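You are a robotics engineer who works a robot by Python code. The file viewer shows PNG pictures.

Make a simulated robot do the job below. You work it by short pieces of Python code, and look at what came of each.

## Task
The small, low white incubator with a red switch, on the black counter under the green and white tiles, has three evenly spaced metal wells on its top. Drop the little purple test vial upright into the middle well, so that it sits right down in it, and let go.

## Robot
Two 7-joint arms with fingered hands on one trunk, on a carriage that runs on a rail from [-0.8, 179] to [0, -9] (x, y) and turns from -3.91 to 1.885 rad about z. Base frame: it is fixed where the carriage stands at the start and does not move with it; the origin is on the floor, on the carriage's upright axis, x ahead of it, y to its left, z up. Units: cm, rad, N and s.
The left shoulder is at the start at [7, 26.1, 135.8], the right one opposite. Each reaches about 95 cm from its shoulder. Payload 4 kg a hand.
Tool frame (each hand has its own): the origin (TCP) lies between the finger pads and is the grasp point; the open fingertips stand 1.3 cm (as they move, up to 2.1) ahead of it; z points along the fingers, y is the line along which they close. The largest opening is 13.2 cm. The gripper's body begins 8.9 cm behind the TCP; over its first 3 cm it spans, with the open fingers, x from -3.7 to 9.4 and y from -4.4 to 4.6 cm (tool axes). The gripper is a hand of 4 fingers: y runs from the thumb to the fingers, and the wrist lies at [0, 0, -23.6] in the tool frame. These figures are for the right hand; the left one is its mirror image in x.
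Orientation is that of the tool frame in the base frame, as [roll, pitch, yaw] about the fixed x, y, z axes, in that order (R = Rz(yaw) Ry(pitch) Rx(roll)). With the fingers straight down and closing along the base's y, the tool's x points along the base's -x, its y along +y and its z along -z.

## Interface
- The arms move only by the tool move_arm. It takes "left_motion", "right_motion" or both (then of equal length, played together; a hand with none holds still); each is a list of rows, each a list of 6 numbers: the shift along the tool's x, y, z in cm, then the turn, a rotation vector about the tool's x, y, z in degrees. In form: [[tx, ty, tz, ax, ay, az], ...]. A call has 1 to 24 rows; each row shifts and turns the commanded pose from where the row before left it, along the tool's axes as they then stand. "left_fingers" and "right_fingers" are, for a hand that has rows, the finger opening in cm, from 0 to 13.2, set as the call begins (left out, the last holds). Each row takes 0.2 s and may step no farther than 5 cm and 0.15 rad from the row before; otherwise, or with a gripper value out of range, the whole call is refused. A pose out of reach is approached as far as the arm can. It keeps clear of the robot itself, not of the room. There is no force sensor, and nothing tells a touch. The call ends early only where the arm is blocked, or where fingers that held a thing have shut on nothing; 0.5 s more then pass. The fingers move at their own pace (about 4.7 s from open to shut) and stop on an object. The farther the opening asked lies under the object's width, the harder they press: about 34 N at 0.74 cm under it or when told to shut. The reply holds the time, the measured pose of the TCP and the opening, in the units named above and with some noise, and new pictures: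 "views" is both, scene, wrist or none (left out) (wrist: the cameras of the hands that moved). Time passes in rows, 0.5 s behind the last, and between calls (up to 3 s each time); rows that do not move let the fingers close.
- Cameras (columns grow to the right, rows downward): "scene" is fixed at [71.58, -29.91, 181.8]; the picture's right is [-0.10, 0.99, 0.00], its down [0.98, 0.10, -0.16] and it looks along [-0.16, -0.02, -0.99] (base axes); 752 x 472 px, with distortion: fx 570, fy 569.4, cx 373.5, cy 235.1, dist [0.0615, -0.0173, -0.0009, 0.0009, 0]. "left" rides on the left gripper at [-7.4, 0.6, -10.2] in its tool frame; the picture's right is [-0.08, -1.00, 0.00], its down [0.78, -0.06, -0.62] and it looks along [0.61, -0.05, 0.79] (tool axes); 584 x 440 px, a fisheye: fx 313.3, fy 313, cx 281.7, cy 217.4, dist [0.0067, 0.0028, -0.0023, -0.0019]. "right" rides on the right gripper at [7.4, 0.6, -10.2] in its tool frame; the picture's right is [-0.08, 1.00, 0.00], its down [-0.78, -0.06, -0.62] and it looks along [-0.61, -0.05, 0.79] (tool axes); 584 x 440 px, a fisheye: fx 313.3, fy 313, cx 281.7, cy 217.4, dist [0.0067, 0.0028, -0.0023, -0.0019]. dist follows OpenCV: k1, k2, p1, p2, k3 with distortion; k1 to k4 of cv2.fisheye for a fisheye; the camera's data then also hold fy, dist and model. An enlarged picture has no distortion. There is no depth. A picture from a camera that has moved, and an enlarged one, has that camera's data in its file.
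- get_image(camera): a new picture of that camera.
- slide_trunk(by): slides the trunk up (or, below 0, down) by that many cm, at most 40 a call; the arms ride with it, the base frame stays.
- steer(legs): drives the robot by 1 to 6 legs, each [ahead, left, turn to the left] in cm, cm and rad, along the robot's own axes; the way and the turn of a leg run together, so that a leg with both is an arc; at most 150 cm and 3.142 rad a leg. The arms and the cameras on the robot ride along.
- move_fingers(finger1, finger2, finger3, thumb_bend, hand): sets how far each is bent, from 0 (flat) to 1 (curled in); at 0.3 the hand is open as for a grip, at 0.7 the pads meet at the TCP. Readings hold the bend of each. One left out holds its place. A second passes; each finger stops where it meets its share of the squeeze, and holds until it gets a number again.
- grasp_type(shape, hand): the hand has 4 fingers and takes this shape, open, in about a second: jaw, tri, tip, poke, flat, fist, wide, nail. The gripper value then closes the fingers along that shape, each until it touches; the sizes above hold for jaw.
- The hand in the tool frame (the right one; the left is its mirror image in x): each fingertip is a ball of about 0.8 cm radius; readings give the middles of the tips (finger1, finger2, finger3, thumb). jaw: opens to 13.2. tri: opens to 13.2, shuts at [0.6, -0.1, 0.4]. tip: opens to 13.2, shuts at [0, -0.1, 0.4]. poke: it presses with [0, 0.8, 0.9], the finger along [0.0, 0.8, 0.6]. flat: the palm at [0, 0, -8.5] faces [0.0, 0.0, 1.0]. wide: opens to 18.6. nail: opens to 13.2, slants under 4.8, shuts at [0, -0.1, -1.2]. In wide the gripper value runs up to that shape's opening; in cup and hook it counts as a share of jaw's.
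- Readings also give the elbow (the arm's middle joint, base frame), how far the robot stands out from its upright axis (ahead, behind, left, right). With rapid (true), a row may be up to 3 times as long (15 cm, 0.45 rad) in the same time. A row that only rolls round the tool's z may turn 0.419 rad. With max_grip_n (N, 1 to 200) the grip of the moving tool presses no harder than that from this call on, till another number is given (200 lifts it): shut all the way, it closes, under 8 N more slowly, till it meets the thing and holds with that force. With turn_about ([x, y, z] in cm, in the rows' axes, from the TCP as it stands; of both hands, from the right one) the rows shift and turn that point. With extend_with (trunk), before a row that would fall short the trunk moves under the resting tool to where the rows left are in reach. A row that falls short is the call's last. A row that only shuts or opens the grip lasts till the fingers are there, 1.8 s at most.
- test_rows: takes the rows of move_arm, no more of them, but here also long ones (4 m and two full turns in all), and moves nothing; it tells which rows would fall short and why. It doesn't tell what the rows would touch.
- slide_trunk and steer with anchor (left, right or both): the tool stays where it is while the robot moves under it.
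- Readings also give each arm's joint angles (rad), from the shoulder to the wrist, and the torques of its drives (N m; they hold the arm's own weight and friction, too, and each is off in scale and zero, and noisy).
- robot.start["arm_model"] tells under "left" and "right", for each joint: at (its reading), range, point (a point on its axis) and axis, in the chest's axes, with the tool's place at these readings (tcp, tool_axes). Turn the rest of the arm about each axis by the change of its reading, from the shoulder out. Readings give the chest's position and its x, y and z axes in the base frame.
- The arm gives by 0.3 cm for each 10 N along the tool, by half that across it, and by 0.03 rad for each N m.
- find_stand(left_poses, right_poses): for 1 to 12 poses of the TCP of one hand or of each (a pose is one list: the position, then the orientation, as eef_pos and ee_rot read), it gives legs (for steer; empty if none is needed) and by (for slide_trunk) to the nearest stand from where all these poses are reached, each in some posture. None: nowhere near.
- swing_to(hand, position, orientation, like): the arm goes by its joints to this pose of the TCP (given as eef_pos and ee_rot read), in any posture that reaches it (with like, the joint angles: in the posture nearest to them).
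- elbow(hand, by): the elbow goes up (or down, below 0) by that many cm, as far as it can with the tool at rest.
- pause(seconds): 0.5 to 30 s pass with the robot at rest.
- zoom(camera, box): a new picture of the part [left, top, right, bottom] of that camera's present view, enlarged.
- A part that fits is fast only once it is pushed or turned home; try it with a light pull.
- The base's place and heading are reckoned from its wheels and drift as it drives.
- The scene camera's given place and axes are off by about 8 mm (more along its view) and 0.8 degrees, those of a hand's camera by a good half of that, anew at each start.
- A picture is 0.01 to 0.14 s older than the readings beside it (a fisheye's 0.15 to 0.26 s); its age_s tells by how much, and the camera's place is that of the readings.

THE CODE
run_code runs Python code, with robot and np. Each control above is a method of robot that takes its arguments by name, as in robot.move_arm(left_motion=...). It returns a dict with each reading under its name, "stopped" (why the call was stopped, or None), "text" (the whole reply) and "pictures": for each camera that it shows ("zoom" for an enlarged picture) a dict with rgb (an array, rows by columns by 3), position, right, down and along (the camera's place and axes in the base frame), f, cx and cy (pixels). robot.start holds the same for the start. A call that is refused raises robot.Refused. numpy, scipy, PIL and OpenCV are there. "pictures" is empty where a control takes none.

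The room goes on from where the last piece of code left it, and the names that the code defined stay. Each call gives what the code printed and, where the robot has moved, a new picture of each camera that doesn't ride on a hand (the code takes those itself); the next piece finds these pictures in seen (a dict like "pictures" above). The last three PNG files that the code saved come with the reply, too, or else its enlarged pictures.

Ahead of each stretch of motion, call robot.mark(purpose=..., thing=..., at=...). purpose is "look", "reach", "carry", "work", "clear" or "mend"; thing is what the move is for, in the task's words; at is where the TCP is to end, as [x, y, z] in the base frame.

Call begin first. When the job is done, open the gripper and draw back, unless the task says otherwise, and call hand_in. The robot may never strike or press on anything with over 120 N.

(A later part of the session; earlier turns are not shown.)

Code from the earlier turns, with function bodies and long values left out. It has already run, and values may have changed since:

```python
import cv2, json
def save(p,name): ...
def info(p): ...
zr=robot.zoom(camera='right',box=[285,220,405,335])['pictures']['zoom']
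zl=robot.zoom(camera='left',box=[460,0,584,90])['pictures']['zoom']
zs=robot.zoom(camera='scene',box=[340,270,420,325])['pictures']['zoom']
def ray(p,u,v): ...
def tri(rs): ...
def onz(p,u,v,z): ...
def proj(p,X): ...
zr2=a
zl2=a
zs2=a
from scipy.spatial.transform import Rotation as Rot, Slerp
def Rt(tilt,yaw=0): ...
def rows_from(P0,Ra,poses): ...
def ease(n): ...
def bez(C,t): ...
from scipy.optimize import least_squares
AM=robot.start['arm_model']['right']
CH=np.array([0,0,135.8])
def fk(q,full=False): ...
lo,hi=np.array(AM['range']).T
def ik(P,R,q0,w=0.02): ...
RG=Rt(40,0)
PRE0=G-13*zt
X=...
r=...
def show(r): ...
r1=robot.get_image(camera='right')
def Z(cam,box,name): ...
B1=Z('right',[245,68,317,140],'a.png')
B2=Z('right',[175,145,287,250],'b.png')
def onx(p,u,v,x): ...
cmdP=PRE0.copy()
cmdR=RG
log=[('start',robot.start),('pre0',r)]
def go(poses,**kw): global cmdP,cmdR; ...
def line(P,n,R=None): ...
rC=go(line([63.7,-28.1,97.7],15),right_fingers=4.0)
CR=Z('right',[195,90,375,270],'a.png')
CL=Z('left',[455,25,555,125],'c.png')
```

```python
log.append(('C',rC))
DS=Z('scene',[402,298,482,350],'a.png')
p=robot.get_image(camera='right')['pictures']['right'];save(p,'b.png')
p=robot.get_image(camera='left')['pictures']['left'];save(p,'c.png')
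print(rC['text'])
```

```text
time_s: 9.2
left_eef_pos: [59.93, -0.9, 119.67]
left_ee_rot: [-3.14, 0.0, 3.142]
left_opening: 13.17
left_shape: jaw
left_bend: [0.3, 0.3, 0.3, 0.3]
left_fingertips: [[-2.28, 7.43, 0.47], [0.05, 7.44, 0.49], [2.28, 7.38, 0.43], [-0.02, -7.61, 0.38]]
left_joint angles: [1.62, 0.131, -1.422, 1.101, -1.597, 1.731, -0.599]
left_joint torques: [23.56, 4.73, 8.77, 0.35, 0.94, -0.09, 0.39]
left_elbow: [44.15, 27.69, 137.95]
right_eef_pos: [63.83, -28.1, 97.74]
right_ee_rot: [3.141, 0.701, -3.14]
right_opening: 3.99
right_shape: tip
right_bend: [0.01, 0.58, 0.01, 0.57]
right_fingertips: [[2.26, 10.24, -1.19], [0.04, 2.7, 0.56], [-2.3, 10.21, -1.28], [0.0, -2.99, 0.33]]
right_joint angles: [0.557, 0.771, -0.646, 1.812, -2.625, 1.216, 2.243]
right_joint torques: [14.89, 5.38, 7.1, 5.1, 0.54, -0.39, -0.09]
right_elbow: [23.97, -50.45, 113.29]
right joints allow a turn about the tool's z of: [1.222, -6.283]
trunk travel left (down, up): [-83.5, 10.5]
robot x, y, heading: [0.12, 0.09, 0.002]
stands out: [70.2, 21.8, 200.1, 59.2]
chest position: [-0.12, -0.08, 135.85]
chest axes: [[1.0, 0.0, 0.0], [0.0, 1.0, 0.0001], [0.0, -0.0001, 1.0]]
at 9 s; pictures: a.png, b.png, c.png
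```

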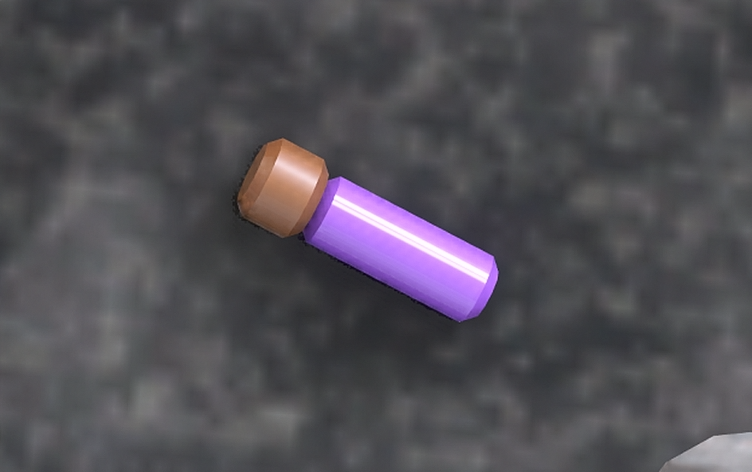

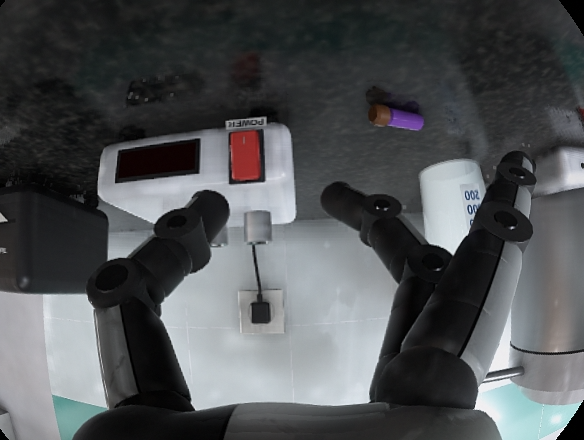

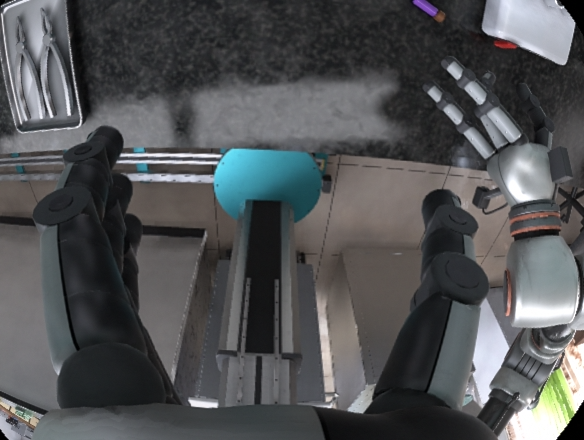

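```python
CRv=Z('right',[360,82,432,150],'a.png')
CLv=Z('left',[403,0,455,36],'b.png')
CRt=Z('right',[300,160,410,250],'c.png')
```

```text
at 9 s; pictures: a.png, b.png, c.png
```

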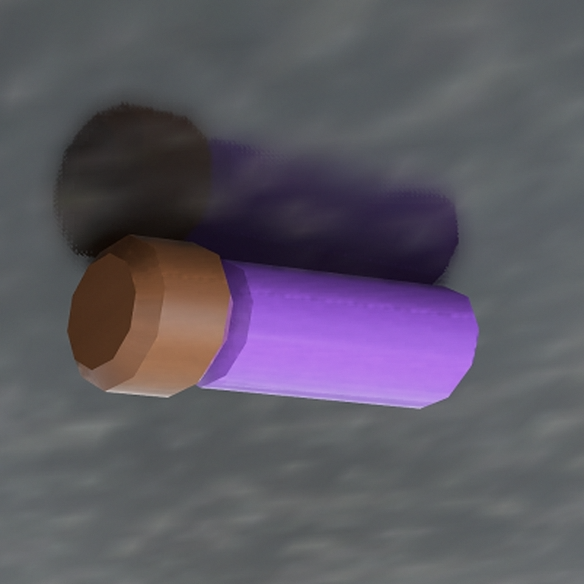

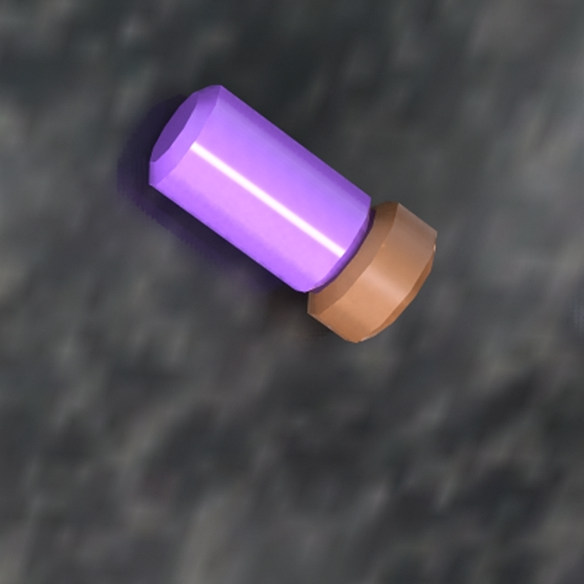

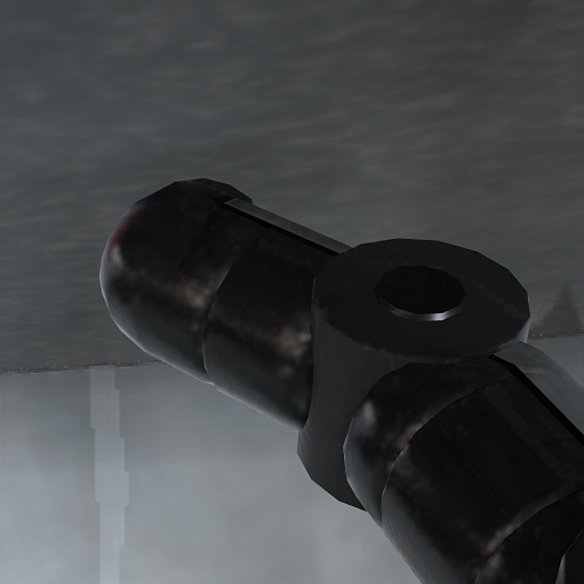

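```python
CRu=Z('right',[150,170,250,260],'a.png')
CRs=Z('right',[105,105,285,215],'b.png')
CSt=Z('scene',[352,250,432,295],'c.png')
```

```text
at 9 s; pictures: a.png, b.png, c.png
```

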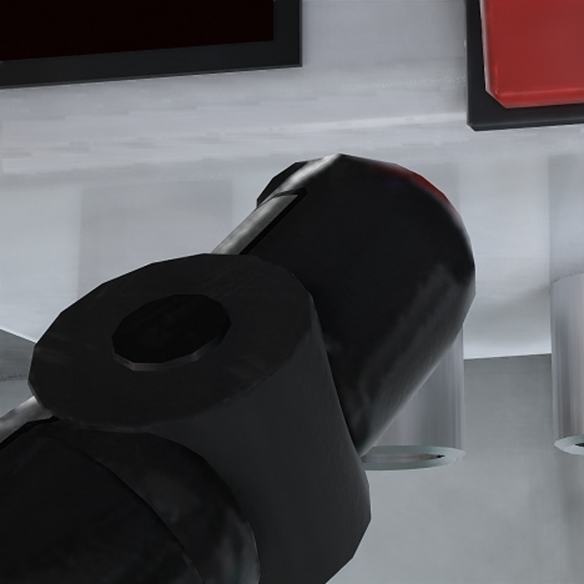

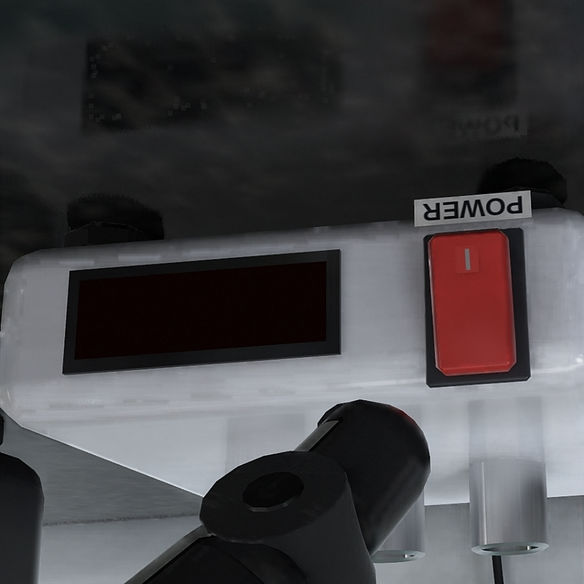

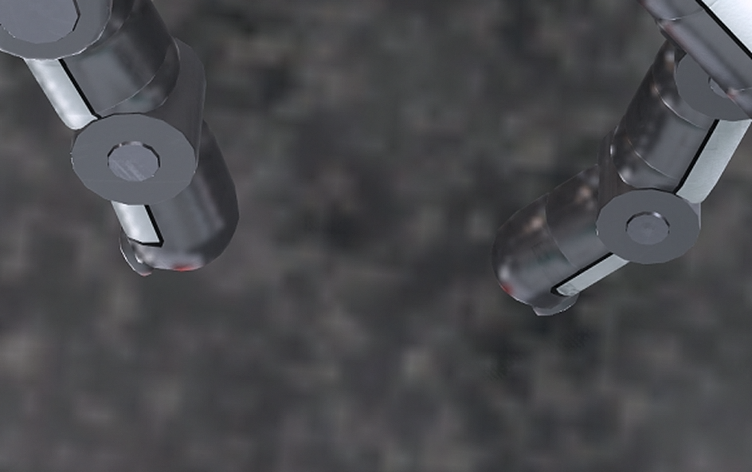

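```python
def pose(r,h='right'): return np.array(r[h+'_eef_pos']),Rot.from_euler('xyz',r[h+'_ee_rot'])
def tipw(r,i):
    P,R=pose(r); return P+R.apply(r['right_fingertips'][i])
def corr(p,e):
    M=np.array([p['right'],p['down'],p['along']],float).T
    M2=M@Rot.from_rotvec(e[3:]).as_matrix()
    q={k:p[k] for k in('f','cx','cy')}
    q.update(position=np.array(p['position'])+M@e[:3],right=M2[:,0],down=M2[:,1],along=M2[:,2]);return q
obs={'cap':[('s',zs,451,201),('r',zr2,307,372),('l',zl2,293,336),('r',B1,304,486)],
'w-':[('s',zs2,128,214),('r',zr,156,462),('l',zl,474,305),('r',B2,118,379)],
'w0':[('s',zs2,347,235),('r',zr,261,456),('l',zl,411,298),('r',B2,297,367)],
'w+':[('s',zs2,566,257),('r',zr,368,450),('l',zl,349,291),('r',B2,479,355),('r',CR,211,493)],
'ctop':[('s',DS,252,175),('r',CRv,101,311)],
'cmid':[('s',DS,283,188),('r',CRv,156,318),('l',CLv,372,272)],
'vbot':[('s',DS,486,293),('l',CLv,177,128)],
'vb2':[('s',DS,477,288),('l',CLv,186,135),('r',CRv,428,347)],
'sw1':[('r',zr2,263,486),('r',B2,518,68),('r',CRs,530,380),('s',zs,384,338)],
'sw2':[('r',zr2,155,492),('r',B2,378,78),('r',CRs,427,387),('s',zs,252,326)],
'swI':[('r',zr2,188,376),('r',B1,126,436),('r',CRs,467,260)],
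'dp1':[('r',zr,291,230),('r',B2,260,37),('r',CRs,342,354)],
'dp2':[('r',zr,107,242),('r',CRs,63,374)],
'thC':[('s',CSt,180,212),('r',CRu,363,268),('l',CL,286,394)],
'fiC':[('s',CSt,543,256),('r',CRt,186,272),('l',CL,145,375)]}
known={'thC':tipw(rC,3),'fiC':tipw(rC,1)}
def bundle():
    global E,X
    names=list(obs)
    X0=[tri([ray(*o[1:]) for o in obs[n]])[0] if len(obs[n])>1 else known[n] for n in names]
    def unpack(x): return {'s':x[0:6],'r':x[6:12],'l':x[12:18]},dict(zip(names,x[18:].reshape(-1,3)))
    def f(x,verbose=False):
        E,X=unpack(x);res=[E['s'][:3]/[.6,.6,1.0],E['s'][3:]/.011,E['r'][:3]/.35,E['r'][3:]/.007,E['l'][:3]/.35,E['l'][3:]/.007]
        for n in names:
            es=[]
            for c,p,u,v in obs[n]:
                o,d=ray(corr(p,E[c]),u,v);e=np.cross(X[n]-o,d);res.append(e/0.07);es.append(np.linalg.norm(e))
            if n in known: res.append((X[n]-known[n])/0.08)
            if verbose: print(n,X[n],np.array(es),known.get(n,''))
        res.append([(X['w-'][2]-X['w+'][2])/0.03])
        return np.concatenate(res)
    s=least_squares(f,np.r_[np.zeros(18),np.ravel(X0)],x_scale='jac');f(s.x,True);E,X=unpack(s.x)
    for c in E: print(c,E[c][:3],np.degrees(E[c][3:]))
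bundle()
d=X['vbot']-X['ctop'];print(d,np.linalg.norm(d),np.degrees(np.arctan2(d[1],d[0])))
```

```text
cap [ 66.94 -28.    93.68] [0.06 0.15 0.02 0.19] 
w- [ 78.19 -38.65  97.35] [0.02 0.09 0.07 0.2 ] 
w0 [ 78.15 -34.61  97.36] [0.03 0.14 0.11 0.19] 
w+ [ 78.12 -30.63  97.33] [0.03 0.11 0.1  0.24 0.24] 
ctop [ 69.79 -21.27  89.5 ] [0.02 0.02] 
cmid [ 69.95 -20.71  89.6 ] [0.02 0.1  0.08] 
vbot [ 71.43 -17.    89.6 ] [0.02 0.02] 
vb2 [ 71.35 -17.17  89.42] [0.03 0.08 0.06] 
sw1 [ 69.5  -28.97  94.54] [0.04 0.25 0.2  0.04] 
sw2 [ 69.53 -31.37  94.53] [0.04 0.25 0.23 0.01] 
swI [ 68.51 -30.16  91.93] [0.01 0.26 0.25] 
dp1 [ 69.56 -33.41  93.59] [0.   0.25 0.25] 
dp2 [ 69.32 -40.2   93.69] [0.19 0.19] 
thC [ 63.91 -31.18  97.52] [0.11 0.11 0.2 ] [ 64.05 -31.09  97.49]
fiC [ 64.07 -25.33  97.27] [0.05 0.01 0.05] [ 64.16 -25.4   97.29]
s [-0.26  0.19 -0.09] [-0.42  0.12 -0.27]
r [ 0.17 -0.27 -1.35] [0.03 0.03 0.06]
l [-0.28  0.54 -0.28] [ 0.49 -0.05  0.74]
[1.64 4.26 0.1 ] 4.565497995789232 68.98194826627731
at 9 s; pictures: none, as the robot has not moved
```

```python
n2=Z('scene',[295,335,385,395],'a.png'); 
g=lambda p: cv2.cvtColor(np.asarray(p['rgb']).astype(np.uint8),cv2.COLOR_RGB2GRAY).astype(np.float32)
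print(cv2.phaseCorrelate(g(zs2),g(n2)))
for nm,p,rr in (('B1',B1,log[1][1]),('B2',B2,log[1][1]),('CR',CR,rC),('CRs',CRs,rC),('zr',zr,robot.start)):
    P,R=pose(rr);print(nm,R.inv().apply(np.array(p['position'])-P),R.inv().apply(p['along']),p['age_s'])
full=dict(obs)
obs={k:[o for o in v if o[1] is not B1 and o[1] is not B2] for k,v in full.items()}
bundle()
d=X['vbot']-X['ctop'];print(d,np.linalg.norm(d),np.degrees(np.arctan2(d[1],d[0])))
```

```text
((-0.0034816413878502317, 0.006328586504167788), 0.9577154615273078)
B1 [  7.2    0.67 -10.14] [-0.61 -0.05  0.79] 0.234
B2 [  7.2    0.67 -10.14] [-0.61 -0.05  0.79] 0.234
CR [  7.4    0.62 -10.28] [-0.62 -0.05  0.79] 0.256
CRs [  7.4    0.62 -10.28] [-0.62 -0.05  0.79] 0.256
zr [  7.53   0.59 -10.17] [-0.62 -0.05  0.79] 0.258
cap [ 67.03 -28.1   93.53] [0.03 0.02 0.05] 
w- [ 78.2  -38.61  97.11] [0.03 0.01 0.04] 
w0 [ 78.19 -34.62  97.06] [0.02 0.03 0.03] 
w+ [ 78.14 -30.63  97.12] [0.02 0.01 0.03 0.07] 
ctop [ 69.87 -21.4   89.8 ] [0.01 0.01] 
cmid [ 70.03 -20.82  89.84] [0.04 0.03 0.  ] 
vbot [ 71.47 -17.15  89.69] [0. 0.] 
vb2 [ 71.41 -17.34  89.66] [0.03 0.01 0.04] 
sw1 [ 69.56 -29.01  94.49] [0.02 0.01 0.02] 
sw2 [ 69.6  -31.37  94.46] [0.03 0.02 0.01] 
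swI [ 68.51 -30.18  91.99] [0. 0.] 
dp1 [ 69.68 -33.36  93.52] [0.01 0.01] 
dp2 [ 69.7  -40.    93.53] [0.02 0.02] 
thC [ 64.03 -31.11  97.52] [0.05 0.1  0.16] [ 64.05 -31.09  97.49]
fiC [ 64.17 -25.37  97.28] [0.04 0.06 0.08] [ 64.16 -25.4   97.29]
s [-0.07  0.31  0.55] [-0.45 -0.01 -0.23]
r [ 0.14 -0.28 -0.57] [-0.08  0.3   0.28]
l [0.22 0.17 0.05] [ 0.41 -0.09  0.58]
[ 1.6   4.25 -0.12] 4.544555677229028 69.39944935275226
at 9 s; pictures: a.png
```

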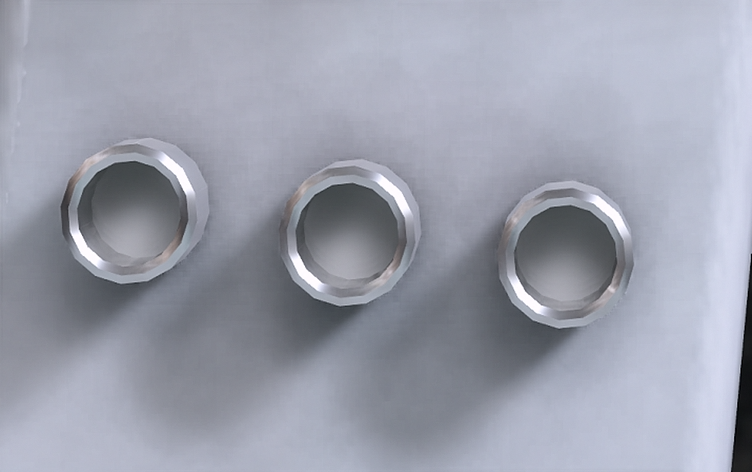

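```python
AL=15;YAW=69.4
RP=Rt(AL,YAW); zt=RP.apply([0,0,1])
CAP=np.array([70.05,-20.85,89.8])
PINCH=np.array([0,-0.05,0.45])
GP=CAP+[0,0,0.2]-RP.apply(PINCH); print('grasp TCP',GP)
PREP=GP+[0,0,2.6]
hand=[[x,y,z] for x in(-4,0,4) for y in(-4.4,0,4.6) for z in(-14,-8.5)]+[[x,y,z] for x in(5,9.6) for y in(-2,3.2) for z in(-13.5,-8.9)]
rad=[0]*len(hand)
for a,b,rr in [((0,-2.5,.4),(0,-4.2,-1.8),1.1),((0,-4.2,-1.8),(0,-5.5,-4.8),1.3),((0,-5.5,-4.8),(0,-3,-9),1.3),((0,2.3,.5),(0,4.4,-.5),1.0),((2.3,10.3,-1.2),(2.3,4,-8.5),1.0),((-2.3,10.3,-1.2),(-2.3,4,-8.5),1.0)]:
    for t in np.linspace(0,1,6): hand.append(np.array(a)*(1-t)+np.array(b)*t);rad.append(rr)
hand=np.array(hand,float);rad=np.array(rad)
def dbox(P,l,h): return np.linalg.norm(np.maximum(np.maximum(np.array(l)-P,P-np.array(h)),0),axis=1)
def clear(poses):
    out=[]
    for P,R in poses:
        W=R.apply(hand)+P
        out.append([ (dbox(W,[69.6,-42,89],[84.5,-27.3,94.6])-rad).min(),(dbox(W,[68.4,-31.3,91],[70,-29,94.5])-rad).min(),(dbox(W,[76.9,-39.9,94],[79.5,-29.3,97.1])-rad).min()])
    return np.array(out)
sl=Slerp([0,1],Rot.concatenate([cmdR,RP]))
posesA=[(bez([cmdP,PREP+[-1,0,4.5],PREP],t),sl(min(1,t))) for t in ease(16)]
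print(clear(posesA+[(GP,RP)]).T)
print(robot.test_rows(right_motion=rows_from(cmdP,cmdR,posesA+[(GP,RP)]))['text'])
def Rplace(psi,al=AL): return Rt(90-al,psi)*Rot.from_euler('z',180,degrees=True)
dv=RP.inv().apply([np.cos(np.radians(YAW)),np.sin(np.radians(YAW)),0]);print(dv)
qc=np.array(rC['right_joint angles'])
for P,R in posesA+[(GP,RP)]: qc,e=ik(P,R,qc)
print(qc,e)
for psi in (10,0,-15,-30):
    RW=Rplace(psi); W=np.array([78.19,-34.62,102.6])-RW.apply(PINCH)
    s2=Slerp([0,1],Rot.concatenate([RP,RW]))
    pb=[(bez([GP+[0,0,3],GP+[0,0,15],W+[0,0,3],W],t),s2(min(1,t))) for t in np.linspace(0,1,13)]+[(W-[0,0,4],RW)]
    q=qc;qs=[]
    for P,R in pb: q,e=ik(P,R,q);qs.append(q)
    print(psi,RW.apply(dv),np.degrees((RP.inv()*RW).magnitude()),clear(pb).min(0),'\n',np.array(qs)[[0,3,6,9,12,13]])
    print(robot.test_rows(right_motion=rows_from(cmdP,cmdR,posesA[1::2]+[(GP,RP)]+pb))['text'])
```

```text
grasp TCP [ 69.96 -20.94  90.43]
[[ 5.08  4.75  4.23  3.56  2.79  2.06  1.75  1.95  2.27  2.33  2.44  2.61
   2.73  2.82  2.87  2.89  1.99]
 [ 4.1   3.79  3.31  2.74  2.37  2.42  2.85  3.24  3.48  3.92  4.44  4.92
   5.31  5.14  4.91  4.84  2.45]
 [11.72 11.34 10.75 10.    9.22  8.52  7.57  6.65  5.96  5.33  4.8   4.47
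   4.36  4.37  4.42  4.44  4.41]]
every row is in reach
right fingertips at the last pose, as now bent (base frame): [[59.5, -19.7, 91.0], [67.5, -19.9, 90.0], [61.1, -15.6, 92.2], [72.8, -21.9, 90.2]]
[-0.97  0.    0.26]
[ 0.96  0.4  -0.87  0.82 -2.03  1.32  0.57] 3.037832171853077e-06
10 [ 0. -0. -1.] 138.98350789074146 [2.2  2.7  0.41] 
 [[ 0.98  0.43 -0.87  0.89 -2.02  1.38  0.61]
 [ 1.08  0.55 -1.03  1.25 -2.24  1.4   0.47]
 [ 1.13  0.7  -1.16  1.47 -2.47  1.23  0.2 ]
 [ 1.11  0.85 -1.28  1.55 -2.76  0.84 -0.05]
 [ 0.7   0.84 -0.82  1.41 -2.86  0.28 -0.78]
 [ 0.62  0.77 -0.75  1.31 -2.86  0.2  -0.87]]
every row is in reach
right fingertips at the last pose, as now bent (base frame): [[79.0, -44.9, 101.2], [78.7, -37.3, 98.6], [77.8, -45.1, 96.8], [77.6, -31.7, 98.6]]
0 [ 0. -0. -1.] 132.52569837462815 [2.   2.55 0.41] 
 [[ 0.98  0.43 -0.87  0.89 -2.02  1.38  0.61]
 [ 1.1   0.53 -1.04  1.22 -2.25  1.44  0.5 ]
 [ 1.16  0.65 -1.19  1.43 -2.49  1.32  0.27]
 [ 1.15  0.79 -1.33  1.55 -2.81  1.02  0.07]
 [ 1.82  0.41 -2.57  1.48 -2.86  0.81  0.69]
 [ 1.73  0.36 -2.57  1.38 -2.86  0.82  0.71]]
right hand would fall short: row 21, 22, 23 (row 21: joint 5 at its end (1 is at the shoulder); short by 1.1 cm and 0.227 rad; another posture of the arm reaches the last pose; with extend_with the robot looks for a place from which the rows are in reach)
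right fingertips at the last pose, as now bent (base frame): [[77.2, -44.9, 101.3], [78.3, -37.4, 98.6], [76.0, -44.9, 96.8], [78.1, -31.7, 98.7]]
-15 [ 0. -0. -1.] 123.28414082902748 [1.63 2.69 0.41] 
 [[ 0.98  0.43 -0.87  0.89 -2.02  1.38  0.61]
 [ 1.13  0.49 -1.05  1.16 -2.25  1.49  0.54]
 [ 1.21  0.57 -1.22  1.34 -2.49  1.44  0.35]
 [ 1.22  0.68 -1.4   1.48 -2.81  1.25  0.19]
 [ 1.74  0.34 -2.57  1.45 -2.86  1.07  0.83]
 [ 1.64  0.3  -2.57  1.35 -2.86  1.06  0.86]]
right hand would fall short: row 22, 23 (row 22: joint 3, 5 at its end (1 is at the shoulder); short by 0.5 cm and 0.105 rad; another posture of the arm reaches the last pose; with extend_with the robot looks for a place from which the rows are in reach)
right fingertips at the last pose, as now bent (base frame): [[74.6, -44.3, 101.3], [77.5, -37.3, 98.6], [73.4, -44.0, 96.8], [78.8, -31.7, 98.7]]
-30 [ 0. -0. -1.] 114.72964098209037 [1.26 2.55 0.41] 
 [[ 0.98  0.43 -0.87  0.89 -2.02  1.38  0.61]
 [ 1.15  0.46 -1.06  1.1  -2.25  1.53  0.57]
 [ 1.25  0.5  -1.25  1.23 -2.48  1.54  0.41]
 [ 1.28  0.56 -1.45  1.35 -2.78  1.43  0.28]
 [ 1.57  0.42 -2.25  1.36 -2.86  1.29  0.62]
 [ 1.51  0.35 -2.31  1.26 -2.86  1.25  0.71]]
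every row is in reach
right fingertips at the last pose, as now bent (base frame): [[72.3, -43.0, 101.3], [76.9, -37.0, 98.6], [71.2, -42.4, 96.8], [79.6, -32.0, 98.7]]
at 9 s; pictures: scene
```

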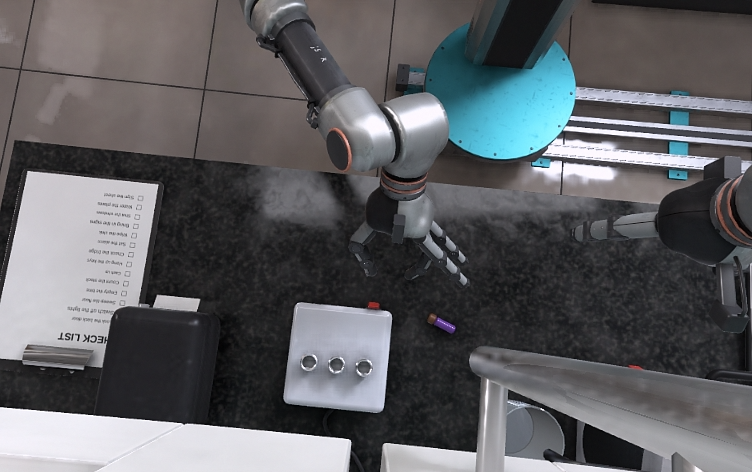

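```python
mid=(lo+hi)/2
for al in (15,25,32):
  RP_=Rt(al,YAW);GP_=CAP+[0,0,0.2]-RP_.apply(PINCH)
  sl=Slerp([0,1],Rot.concatenate([cmdR,RP_]))
  pa=[(bez([cmdP,GP_+[-1,0,7],GP_+[0,0,2.6]],t),sl(min(1,t))) for t in ease(7)]+[(GP_,RP_)]
  qc=np.array(rC['right_joint angles'])
  for P,R in pa: qc,e=ik(P,R,qc)
  print('AL',al,qc,clear(pa).min(0))
  for psi in (-45,-30,-15,0,15,30,45):
    RW=Rplace(psi,al); W=np.array([78.19,-34.62,102.6])-RW.apply(PINCH)
    s2=Slerp([0,1],Rot.concatenate([RP_,RW]))
    pb=[(bez([GP_+[0,0,3],GP_+[0,0,15],W+[0,0,3],W],t),s2(min(1,t))) for t in np.linspace(0,1,13)]+[(W-[0,0,4],RW)]
    q=qc;qs=[]
    for P,R in pb: q,e=ik(P,R,q);qs.append(q)
    print(psi,q,round(e,2),'maxstep %.2f'%np.abs(np.diff(qs,axis=0)).max(),fk(q,True)[2][3],robot.test_rows(right_motion=rows_from(cmdP,cmdR,pa+pb))['text'].split('\n')[0][:80])
```

```text
AL 15 [ 0.95  0.4  -0.85  0.82 -2.05  1.33  0.57] [1.73 2.45 4.36]
-45 [ 1.35  0.31 -1.99  1.05 -2.86  1.43  0.51] 0.0 maxstep 0.23 [ 42.22 -34.76 126.72] every row is in reach
-30 [ 1.51  0.35 -2.31  1.26 -2.86  1.25  0.71] 0.0 maxstep 0.34 [ 42.6  -36.68 131.45] every row is in reach
-15 [ 1.64  0.3  -2.57  1.35 -2.86  1.06  0.86] 2.92 maxstep 0.63 [ 43.21 -35.41 135.77] right hand would fall short: row 21, 22 (row 21: joint 3, 5 at its end (1 is at 
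0 [ 1.73  0.36 -2.57  1.38 -2.86  0.82  0.71] 8.19 maxstep 1.26 [ 42.44 -37.64 138.75] right hand would fall short: row 20, 21, 22 (row 20: joint 5 at its end (1 is at
15 [ 0.76  0.84 -0.98  1.27 -2.86  0.08 -0.73] 0.0 maxstep 0.25 [ 26.78 -52.12 117.63] every row is in reach
30 [ 1.16  0.85 -1.65  1.03 -2.64 -0.36 -0.66] 0.0 maxstep 0.27 [ 31.73 -51.91 124.81] every row is in reach
45 [ 0.56  0.41  0.02  0.86 -1.57  1.01 -3.  ] 4.05 maxstep 0.83 [ 27.78 -41.   108.51] every row is in reach
AL 25 [ 0.88  0.45 -0.79  0.85 -1.91  1.24  0.47] [1.16 1.86 3.82]
-45 [ 1.29  0.42 -1.72  1.12 -2.86  1.39  0.29] 0.0 maxstep 0.16 [ 40.86 -38.37 125.74] every row is in reach
-30 [ 1.4   0.53 -1.93  1.31 -2.86  1.18  0.35] 0.0 maxstep 0.37 [ 39.98 -42.4  129.11] every row is in reach
-15 [ 1.68  0.4  -2.52  1.4  -2.86  0.9   0.77] 0.0 maxstep 0.91 [ 42.09 -38.92 137.23] every row is in reach
0 [ 0.62  0.71 -0.65  1.4  -2.86  0.58 -0.89] 0.0 maxstep 0.40 [ 26.2  -48.92 113.24] every row is in reach
15 [ 1.03  0.88 -1.36  1.23 -2.4   0.15 -0.96] 0.0 maxstep 0.20 [ 29.66 -52.96 123.03] every row is in reach
30 [ 0.59  0.66 -0.58  0.99 -1.26  0.52 -2.77] 0.0 maxstep 0.58 [ 26.28 -47.53 111.98] every row is in reach
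45 [ 0.65  0.47 -0.13  0.76 -1.57  1.02 -3.  ] 1.19 maxstep 0.47 [ 29.73 -42.58 111.1 ] right hand would fall short: row 22 (row 22: joint 7 at its end (1 is at the sho
AL 32 [ 0.82  0.47 -0.74  0.85 -1.8   1.18  0.37] [0.48 0.78 3.48]
-45 [ 1.23  0.46 -1.5   1.13 -2.85  1.37  0.12] 0.0 maxstep 0.11 [ 39.78 -39.98 124.35] every row is in reach
-30 [ 1.22  0.61 -1.53  1.31 -2.86  1.18  0.03] 0.0 maxstep 0.13 [ 37.45 -44.9  124.94] every row is in reach
-15 [ 1.17  0.74 -1.47  1.4  -2.86  0.92 -0.16] 0.0 maxstep 0.16 [ 34.45 -48.9  124.62] every row is in reach
0 [ 0.99  0.82 -1.2   1.37 -2.71  0.62 -0.62] 0.0 maxstep 0.12 [ 30.62 -51.46 121.77] every row is in reach
15 [ 0.93  0.85 -1.17  1.18 -1.98  0.31 -1.49] 0.0 maxstep 0.27 [ 29.1  -52.33 120.9 ] every row is in reach
30 [ 0.68  0.7  -0.66  1.   -1.46  0.59 -2.52] 0.0 maxstep 0.42 [ 27.64 -48.61 114.21] every row is in reach
45 [ 0.76  0.58 -0.5   0.72 -1.36  0.94 -2.96] 0.0 maxstep 0.39 [ 30.91 -45.31 114.41] every row is in reach
at 9 s; pictures: scene
```

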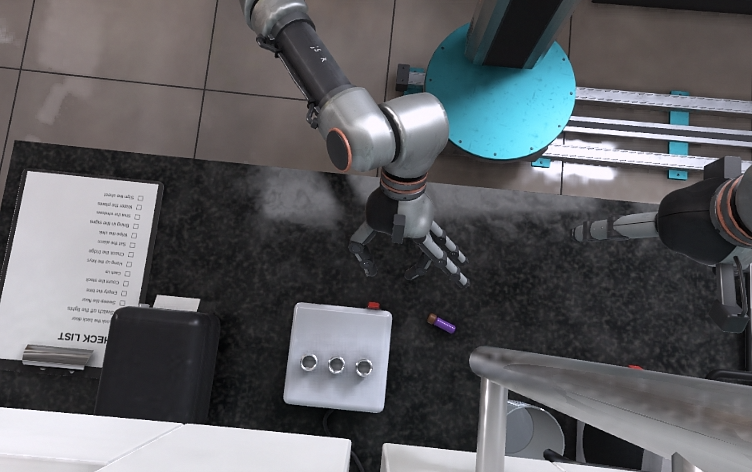

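```python
AL=25;RP=Rt(AL,YAW);GP=CAP+[0,0,0.2]-RP.apply(PINCH);PREP=GP+[0,0,2.4]
ex=[[x,y,z] for x in np.linspace(4,9.6,4) for y in np.linspace(-2,3.2,4) for z in(-13.5,-8.9)]+[[x,y,-8.9] for x in np.linspace(-4,4,5) for y in np.linspace(-4.4,4.6,5)]
hand=np.r_[hand,ex];rad=np.r_[rad,np.zeros(len(ex))]
sl=Slerp([0,1],Rot.concatenate([cmdR,RP]))
posesA=[(bez([cmdP,PREP+[-2,0.5,5],PREP],t),sl(min(1,t))) for t in ease(15)]
c=clear(posesA+[(GP,RP)]);print(c.T,GP)
assert c.min()>1.0
robot.mark(purpose='mend',thing='little purple test vial, fallen on its side',at=[float(x) for x in GP])
rD=go(posesA+[posesA[-1]],right_fingers=3.0)
DR=Z('right',[205,115,365,275],'a.png')
DS2=Z('scene',[390,280,490,355],'b.png')
DL=Z('left',[400,0,500,75],'c.png')
```

```text
[[ 5.09  4.77  4.26  3.6   2.83  2.23  2.12  2.22  2.19  2.2   2.25  2.23
   2.18  2.15  2.14  1.16]
 [ 4.1   3.81  3.35  2.84  2.61  2.81  3.13  3.27  3.52  3.89  4.28  4.35
   3.65  3.28  3.17  0.94]
 [11.72 11.36 10.78 10.08  9.38  8.73  7.68  6.82  6.01  5.15  4.45  4.06
   3.88  3.83  3.82  3.82]] [ 69.94 -21.01  90.41]
Traceback (most recent call last):
  File "code19", line 7, in <module>
    assert c.min()>1.0
           ^^^^^^^^^^^
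AssertionError
at 9 s; pictures: none, as the robot has not moved
```

```python
AL=22;RP=Rt(AL,YAW);GP=CAP+[0,0,0.2]-RP.apply(PINCH);PREP=GP+[0,0,2.4]
sl=Slerp([0,1],Rot.concatenate([cmdR,RP]))
posesA=[(bez([cmdP,PREP+[-2,0.5,5],PREP],t),sl(min(1,t))) for t in ease(15)]
c=clear(posesA+[(GP,RP)]);print(c.min(0),GP)
assert c.min()>1.0
robot.mark(purpose='mend',thing='little purple test vial, fallen on its side',at=[float(x) for x in GP])
rD=go(posesA,right_fingers=3.0)
DR=Z('right',[205,115,365,275],'a.png')
DS2=Z('scene',[340,270,500,370],'b.png')
DL=Z('left',[400,0,530,85],'c.png')
```

```text
[1.4  1.32 3.99] [ 69.94 -20.99  90.42]
cmd [ 69.94 -20.99  92.82]
stopped None
time_s 12.4
right_eef_pos [69.89, -20.86, 92.74]
right_ee_rot [-3.14, 0.386, -1.931]
right_opening 2.99
right_bend [0.0, 0.61, 0.0, 0.61]
right_fingertips [[2.25, 10.25, -1.24], [0.03, 2.36, 0.52], [-2.27, 10.31, -1.23], [-0.04, -2.44, 0.28]]
right_joint angles [0.939, 0.476, -0.874, 0.902, -1.895, 1.272, 0.552]
right_joint torques [21.42, 3.09, 5.52, 5.04, 1.26, -0.1, -0.09]
right_elbow [35.77, -40.98, 117.37]
chest position [-0.12, -0.06, 135.86]
at 12 s; pictures: scene, a.png, b.png, c.png
```

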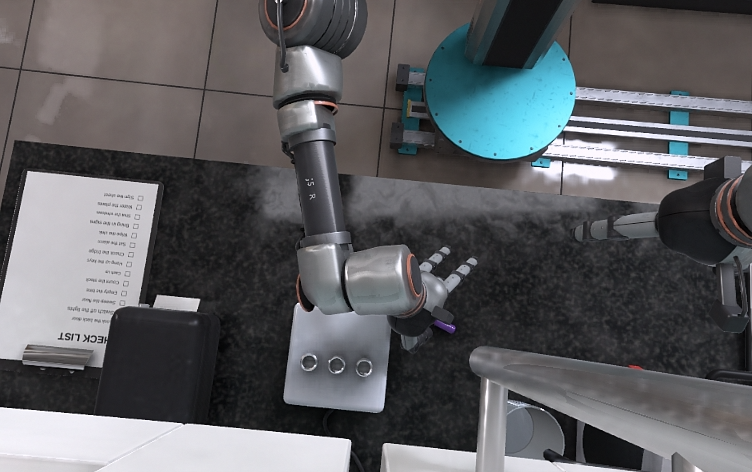

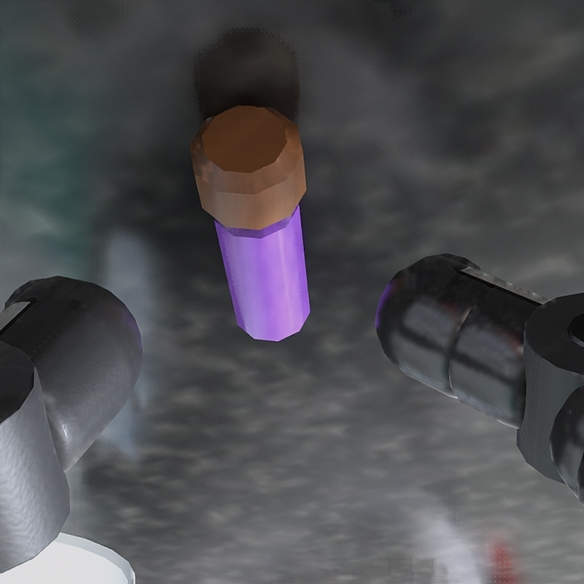

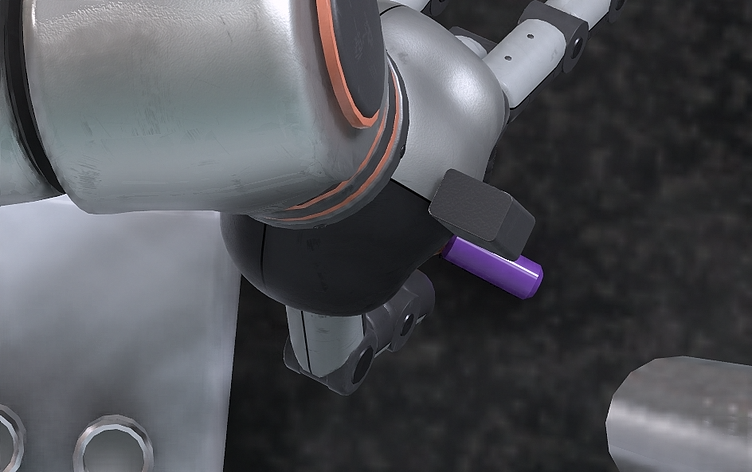

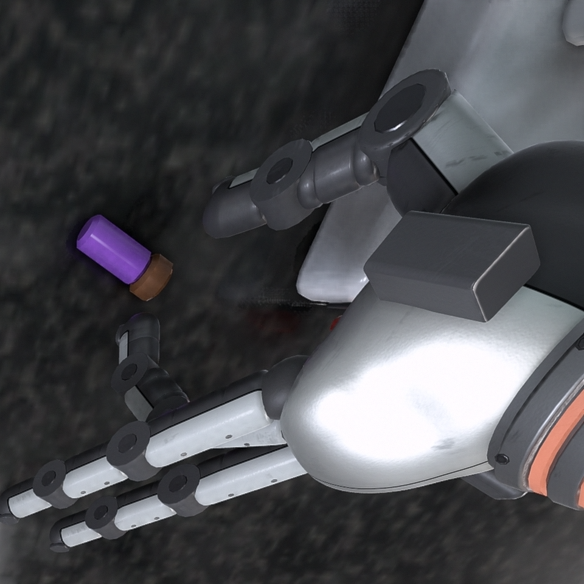

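```python
for nm,p,c in(('DR',DR,'r'),('DL',DL,'l')):
    q=corr(p,E[c]);print(nm,[ (k,proj(q,x)) for k,x in(('ctop',X['ctop']),('cmid',X['cmid']),('vbot',X['vbot']),('th',tipw(rD,3)),('fi',tipw(rD,1)))])
P,R=pose(rD);print(R.inv().apply(np.array(DR['position'])-P))
obs['ctop'].append(('r',DR,245,139));obs['cmid'].append(('r',DR,249,168))
obs['thD']=[('r',DR,70,349),('l',DL,232,209)];obs['fiD']=[('r',DR,433,315),('l',DL,138,335)]
known['thD']=tipw(rD,3);known['fiD']=tipw(rD,1)
bundle()
for k in('cmid','ctop','vbot'): print(k,Rot.from_euler('z',YAW,degrees=True).inv().apply(X[k]-(X['thD']+X['fiD'])/2))
```

```text
DR [('ctop', array([251.74, 150.54])), ('cmid', array([259.89, 182.11])), ('vbot', array([276.42, 327.02])), ('th', array([ 81.07, 363.11])), ('fi', array([463.1 , 321.81]))]
DL [('ctop', array([161.33, 282.03])), ('cmid', array([151.31, 276.46])), ('vbot', array([ 86.  , 228.26])), ('th', array([227.16, 206.74])), ('fi', array([135.41, 336.9 ]))]
[  7.41   0.41 -10.19]
cap [ 67.08 -28.06  93.54] [0.03 0.02 0.04] 
w- [ 78.25 -38.54  97.21] [0.04 0.02 0.05] 
w0 [ 78.23 -34.55  97.14] [0.03 0.03 0.04] 
w+ [ 78.18 -30.56  97.21] [0.01 0.04 0.06 0.1 ] 
ctop [ 69.91 -21.37  89.75] [0.01 0.07 0.08] 
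cmid [ 70.09 -20.79  89.76] [0.01 0.11 0.01 0.1 ] 
vbot [ 71.52 -17.09  89.64] [0.01 0.01] 
vb2 [ 71.46 -17.28  89.65] [0.02 0.02 0.04] 
sw1 [ 69.6  -28.97  94.55] [0.04 0.03 0.03] 
sw2 [ 69.64 -31.32  94.54] [0.04 0.04 0.02] 
swI [ 68.54 -30.15  92.06] [0.01 0.01] 
dp1 [ 69.68 -33.33  93.62] [0.01 0.01] 
dp2 [ 69.68 -39.97  93.69] [0.03 0.03] 
thC [ 64.06 -31.07  97.56] [0.06 0.09 0.15] [ 64.05 -31.09  97.49]
fiC [ 64.2  -25.32  97.31] [0.02 0.07 0.08] [ 64.16 -25.4   97.29]
thD [ 72.22 -21.69  92.5 ] [0.04 0.07] [ 72.22 -21.59  92.5 ]
fiD [ 67.88 -19.92  92.21] [0.13 0.02] [ 67.74 -19.87  92.24]
s [0.08 0.23 0.54] [-0.53 -0.09 -0.27]
r [ 0.28 -0.22 -0.65] [-0.17  0.14 -0.03]
l [ 0.08  0.22 -0.04] [ 0.45 -0.07  0.6 ]
cmid [ 0.03 -0.04 -2.6 ]
ctop [-0.57 -0.07 -2.61]
vbot [ 3.99 -0.07 -2.71]
at 12 s; pictures: none, as the robot has not moved
```

```python
dW=np.array([np.cos(np.radians(YAW)),np.sin(np.radians(YAW)),0])
RP2=Rot.from_rotvec(dW*np.radians(3))*RP
print('thumb/finger dz',RP2.apply([0,-1.7,.28]),RP2.apply([0,1.6,.52]))
assert RP2.apply([0,-1,0])[2]<0
GP=cmdP+[0,0,-2.35]
rE=go(line(GP,6,RP2))
ER=Z('right',[205,115,365,275],'a.png')
EL=Z('left',[400,0,480,55],'c.png')
```

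```text
thumb/finger dz [ 1.61 -0.49 -0.35] [-1.45  0.75 -0.4 ]
cmd [ 69.94 -20.99  90.47]
stopped None
time_s 13.9
right_eef_pos [69.96, -21.09, 90.75]
right_ee_rot [3.087, 0.379, -1.95]
right_opening 2.99
right_bend [0.0, 0.61, 0.0, 0.61]
right_fingertips [[2.25, 10.25, -1.24], [0.03, 2.36, 0.52], [-2.27, 10.31, -1.23], [-0.04, -2.44, 0.28]]
right_joint angles [0.946, 0.428, -0.871, 0.77, -1.873, 1.276, 0.478]
right_joint torques [20.6, 2.76, 4.98, 5.09, 1.24, -0.16, -0.08]
right_elbow [36.59, -39.49, 116.95]
chest position [-0.13, -0.06, 135.86]
at 14 s; pictures: scene, a.png, c.png
```

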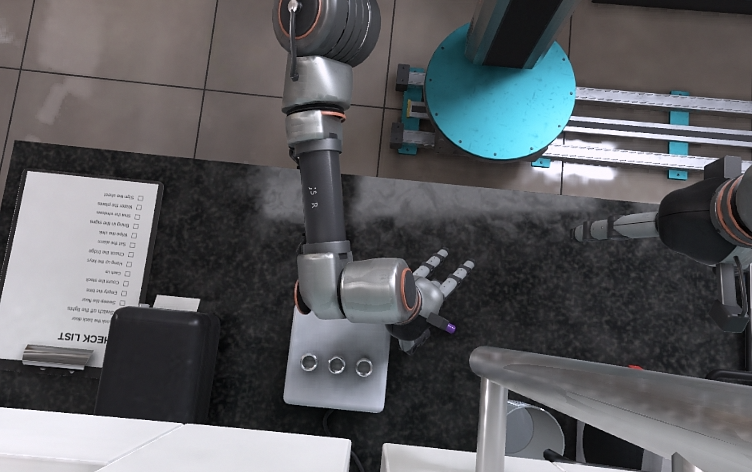

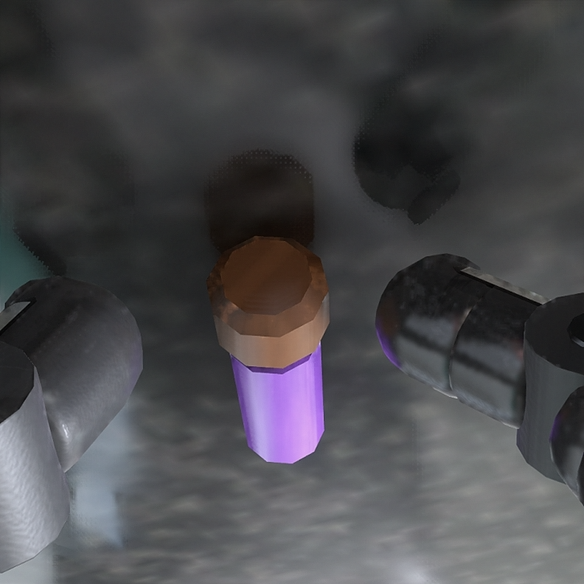

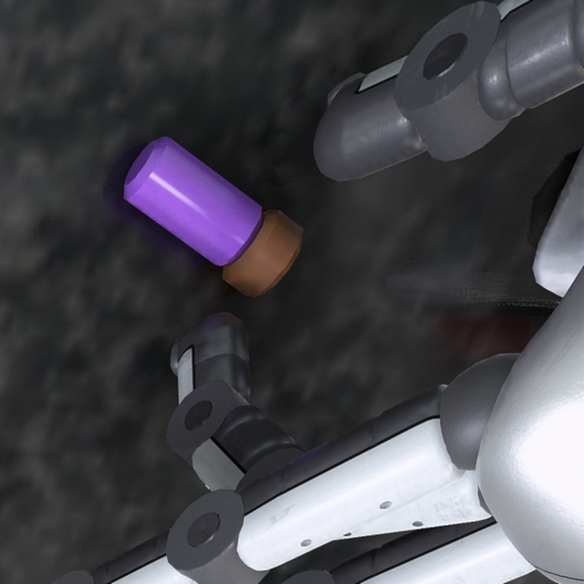

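```python
er=corr(ER,E['r']);el=corr(EL,E['l'])
c_=tri([ray(er,269,305),ray(el,262,253)]);t_=tri([ray(er,70,349),ray(el,355,132)]);f_=tri([ray(er,433,315),ray(el,214,349)])
print(c_,t_,f_,tipw(rE,3),tipw(rE,1))
Y=Rot.from_euler('z',YAW,degrees=True)
print(Y.inv().apply(c_[0]-(t_[0]+f_[0])/2),Y.inv().apply(X['cmid']-(tipw(rE,3)+tipw(rE,1))/2))
print(proj(el,tipw(rE,3)),proj(el,tipw(rE,1)),proj(el,X['cmid']))
# counter height from the reflections
for nm,P,uv in(('finger',f_[0],(405,160)),('cap',c_[0],(260,205))):
    o,d=ray(er,*uv);s=((P-o)[:2]@d[:2])/(d[:2]@d[:2]);Q=o+s*d;print(nm,Q,'height over counter',(P[2]-Q[2])/2)
P,R=pose(rE);print(R.inv().apply(np.array(ER['position'])-P))
```

```text
(array([ 69.98, -20.72,  89.78]), [0.1, 0.1]) (array([ 72.3 , -21.7 ,  90.19]), [0.05, 0.05]) (array([ 68.02, -20.13,  90.28]), [0.09, 0.09]) [ 72.28 -21.81  90.38] [ 67.79 -20.1   90.38]
[ 0.12  0.24 -0.45] [ 0.17  0.   -0.62]
[361.47 135.33] [208.57 364.32] [263.42 252.3 ]
finger [ 67.92 -20.11  87.72] height over counter 1.2821317985981153
cap [ 69.89 -20.68  88.1 ] height over counter 0.8412605448414041
[  7.38   0.57 -10.08]
at 14 s; pictures: none, as the robot has not moved
```

```python
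T=cmdP+Y.apply([0.12,0.08,-0.35])
rF=go([(T,cmdR)]*4,right_fingers=0.0,max_grip_n=6)
FR=Z('right',[205,115,365,275],'a.png')
FL=Z('left',[400,0,480,55],'c.png')
print(rF['text'][-600:])
```

```text
cmd [ 69.91 -20.85  90.12]
stopped None
time_s 15.2
right_eef_pos [70.19, -20.92, 90.8]
right_ee_rot [3.099, 0.383, -1.949]
right_opening 0.62
right_bend [0.0, 0.68, 0.0, 0.66]
right_fingertips [[2.25, 10.25, -1.24], [-0.01, 1.13, 0.6], [-2.27, 10.31, -1.23], [-0.06, -1.81, 0.46]]
right_joint angles [0.946, 0.428, -0.873, 0.775, -1.876, 1.267, 0.482]
right_joint torques [14.85, 2.03, 2.85, 3.98, 0.63, 1.14, 0.0]
right_elbow [36.55, -39.28, 117.03]
chest position [-0.07, 0.04, 135.85]
 0.68, 0.0, 0.66]
right_fingertips: [[2.25, 10.25, -1.24], [-0.01, 1.13, 0.6], [-2.27, 10.31, -1.23], [-0.06, -1.81, 0.46]]
right_joint angles: [0.946, 0.428, -0.873, 0.775, -1.876, 1.267, 0.482]
right_joint torques: [14.85, 2.03, 2.85, 3.98, 0.63, 1.14, 0.0]
right_elbow: [36.55, -39.28, 117.03]
right joints allow a turn about the tool's z of: [2.618, -3.491]
trunk travel left (down, up): [-83.5, 10.5]
robot x, y, heading: [0.12, 0.09, 0.002]
stands out: [75.9, 21.8, 200.1, 47.1]
chest position: [-0.07, 0.04, 135.85]
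chest axes: [[1.0, 0.0, 0.0007], [0.0, 1.0, -0.0001], [-0.0007, 0.0001, 1.0]]
at 15 s; pictures: scene, a.png, c.png
```

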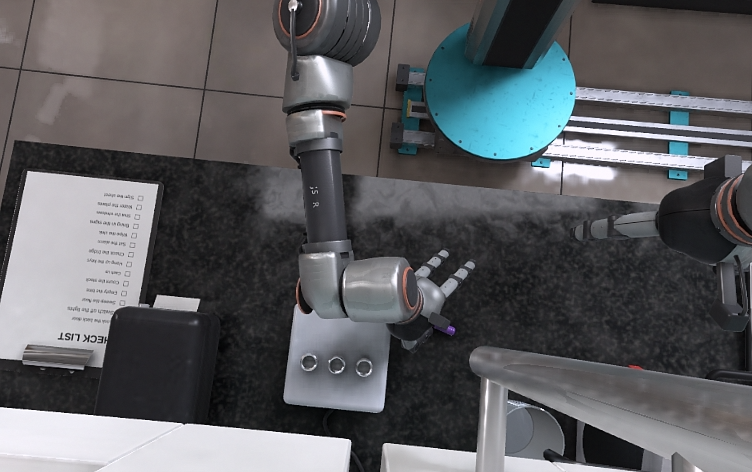

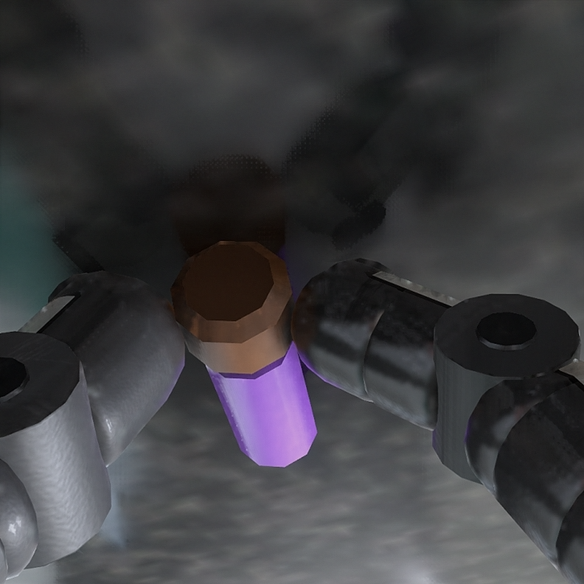

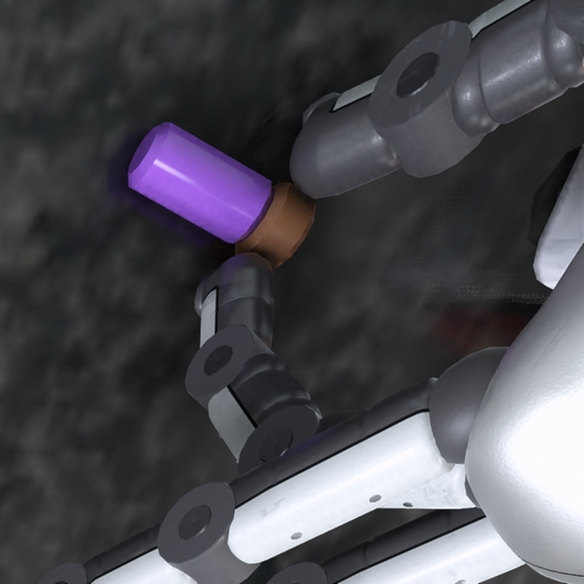

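```python
def jac(q):
    R=np.eye(3);t=np.zeros(3);ax=[];pt=[]
    for i in range(7):
        p=np.array(AM['point'][i]);a=np.array(AM['axis'][i]);a=a/np.linalg.norm(a)
        pt.append(R@p+t+CH);ax.append(R@a)
        Ri=Rot.from_rotvec(a*(q[i]-AM['at'][i])).as_matrix();t=R@(p-Ri@p)+t;R=R@Ri
    return np.array(ax),np.array(pt)
def force(r,dt,pt_tool):
    ax,pt=jac(r['right_joint angles']);P,R=pose(r);W=P+R.apply(pt_tool)
    J=np.cross(ax,(W-pt)/100);w=1/np.array([.5,.3,.3,.2,.1,.1,.05])
    F=np.linalg.lstsq(J*w[:,None],-dt*w,rcond=None)[0];return W,F,(J@F+dt)
dt=np.array(rF['right_joint torques'])-np.array(rE['right_joint torques'])
for nm,p in(('tcp',[0,0,1]),('f1',[2.3,10.3,-.5]),('cam',[8,0,-9]),('thumbkn',[1,-5.5,-5]),('palm',[3,-3,-8.5])): print(nm,*force(rF,dt,p))
FR2=Z('right',[225,140,335,250],'a.png')
p=robot.get_image(camera='right')['pictures']['right'];save(p,'b.png')
FL2=Z('left',[400,0,584,130],'c.png')
```

```text
tcp [ 70.29 -20.56  89.87] [ 4.56 -0.7   5.33] [-0.28 -0.15  0.49  0.01 -0.07  0.03  0.08]
f1 [ 59.73 -19.44  90.81] [ 6.58 -1.27  4.68] [-0.32  0.32  0.52 -0.58 -0.15  0.11  0.24]
cam [ 66.57 -31.08  96.15] [5.06 0.2  6.14] [-0.08 -0.9  -0.14  0.44 -0.39  0.64 -0.27]
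thumbkn [ 74.5  -25.54  94.84] [ 4.27 -0.86  5.96] [ 0.02 -0.05  0.35  0.2  -0.28  0.14 -0.12]
palm [ 71.13 -27.65  97.44] [ 5.62 -0.69  6.04] [ 0.28 -0.23  0.3   0.19 -0.33  0.29 -0.18]
at 15 s; pictures: a.png, b.png, c.png
```

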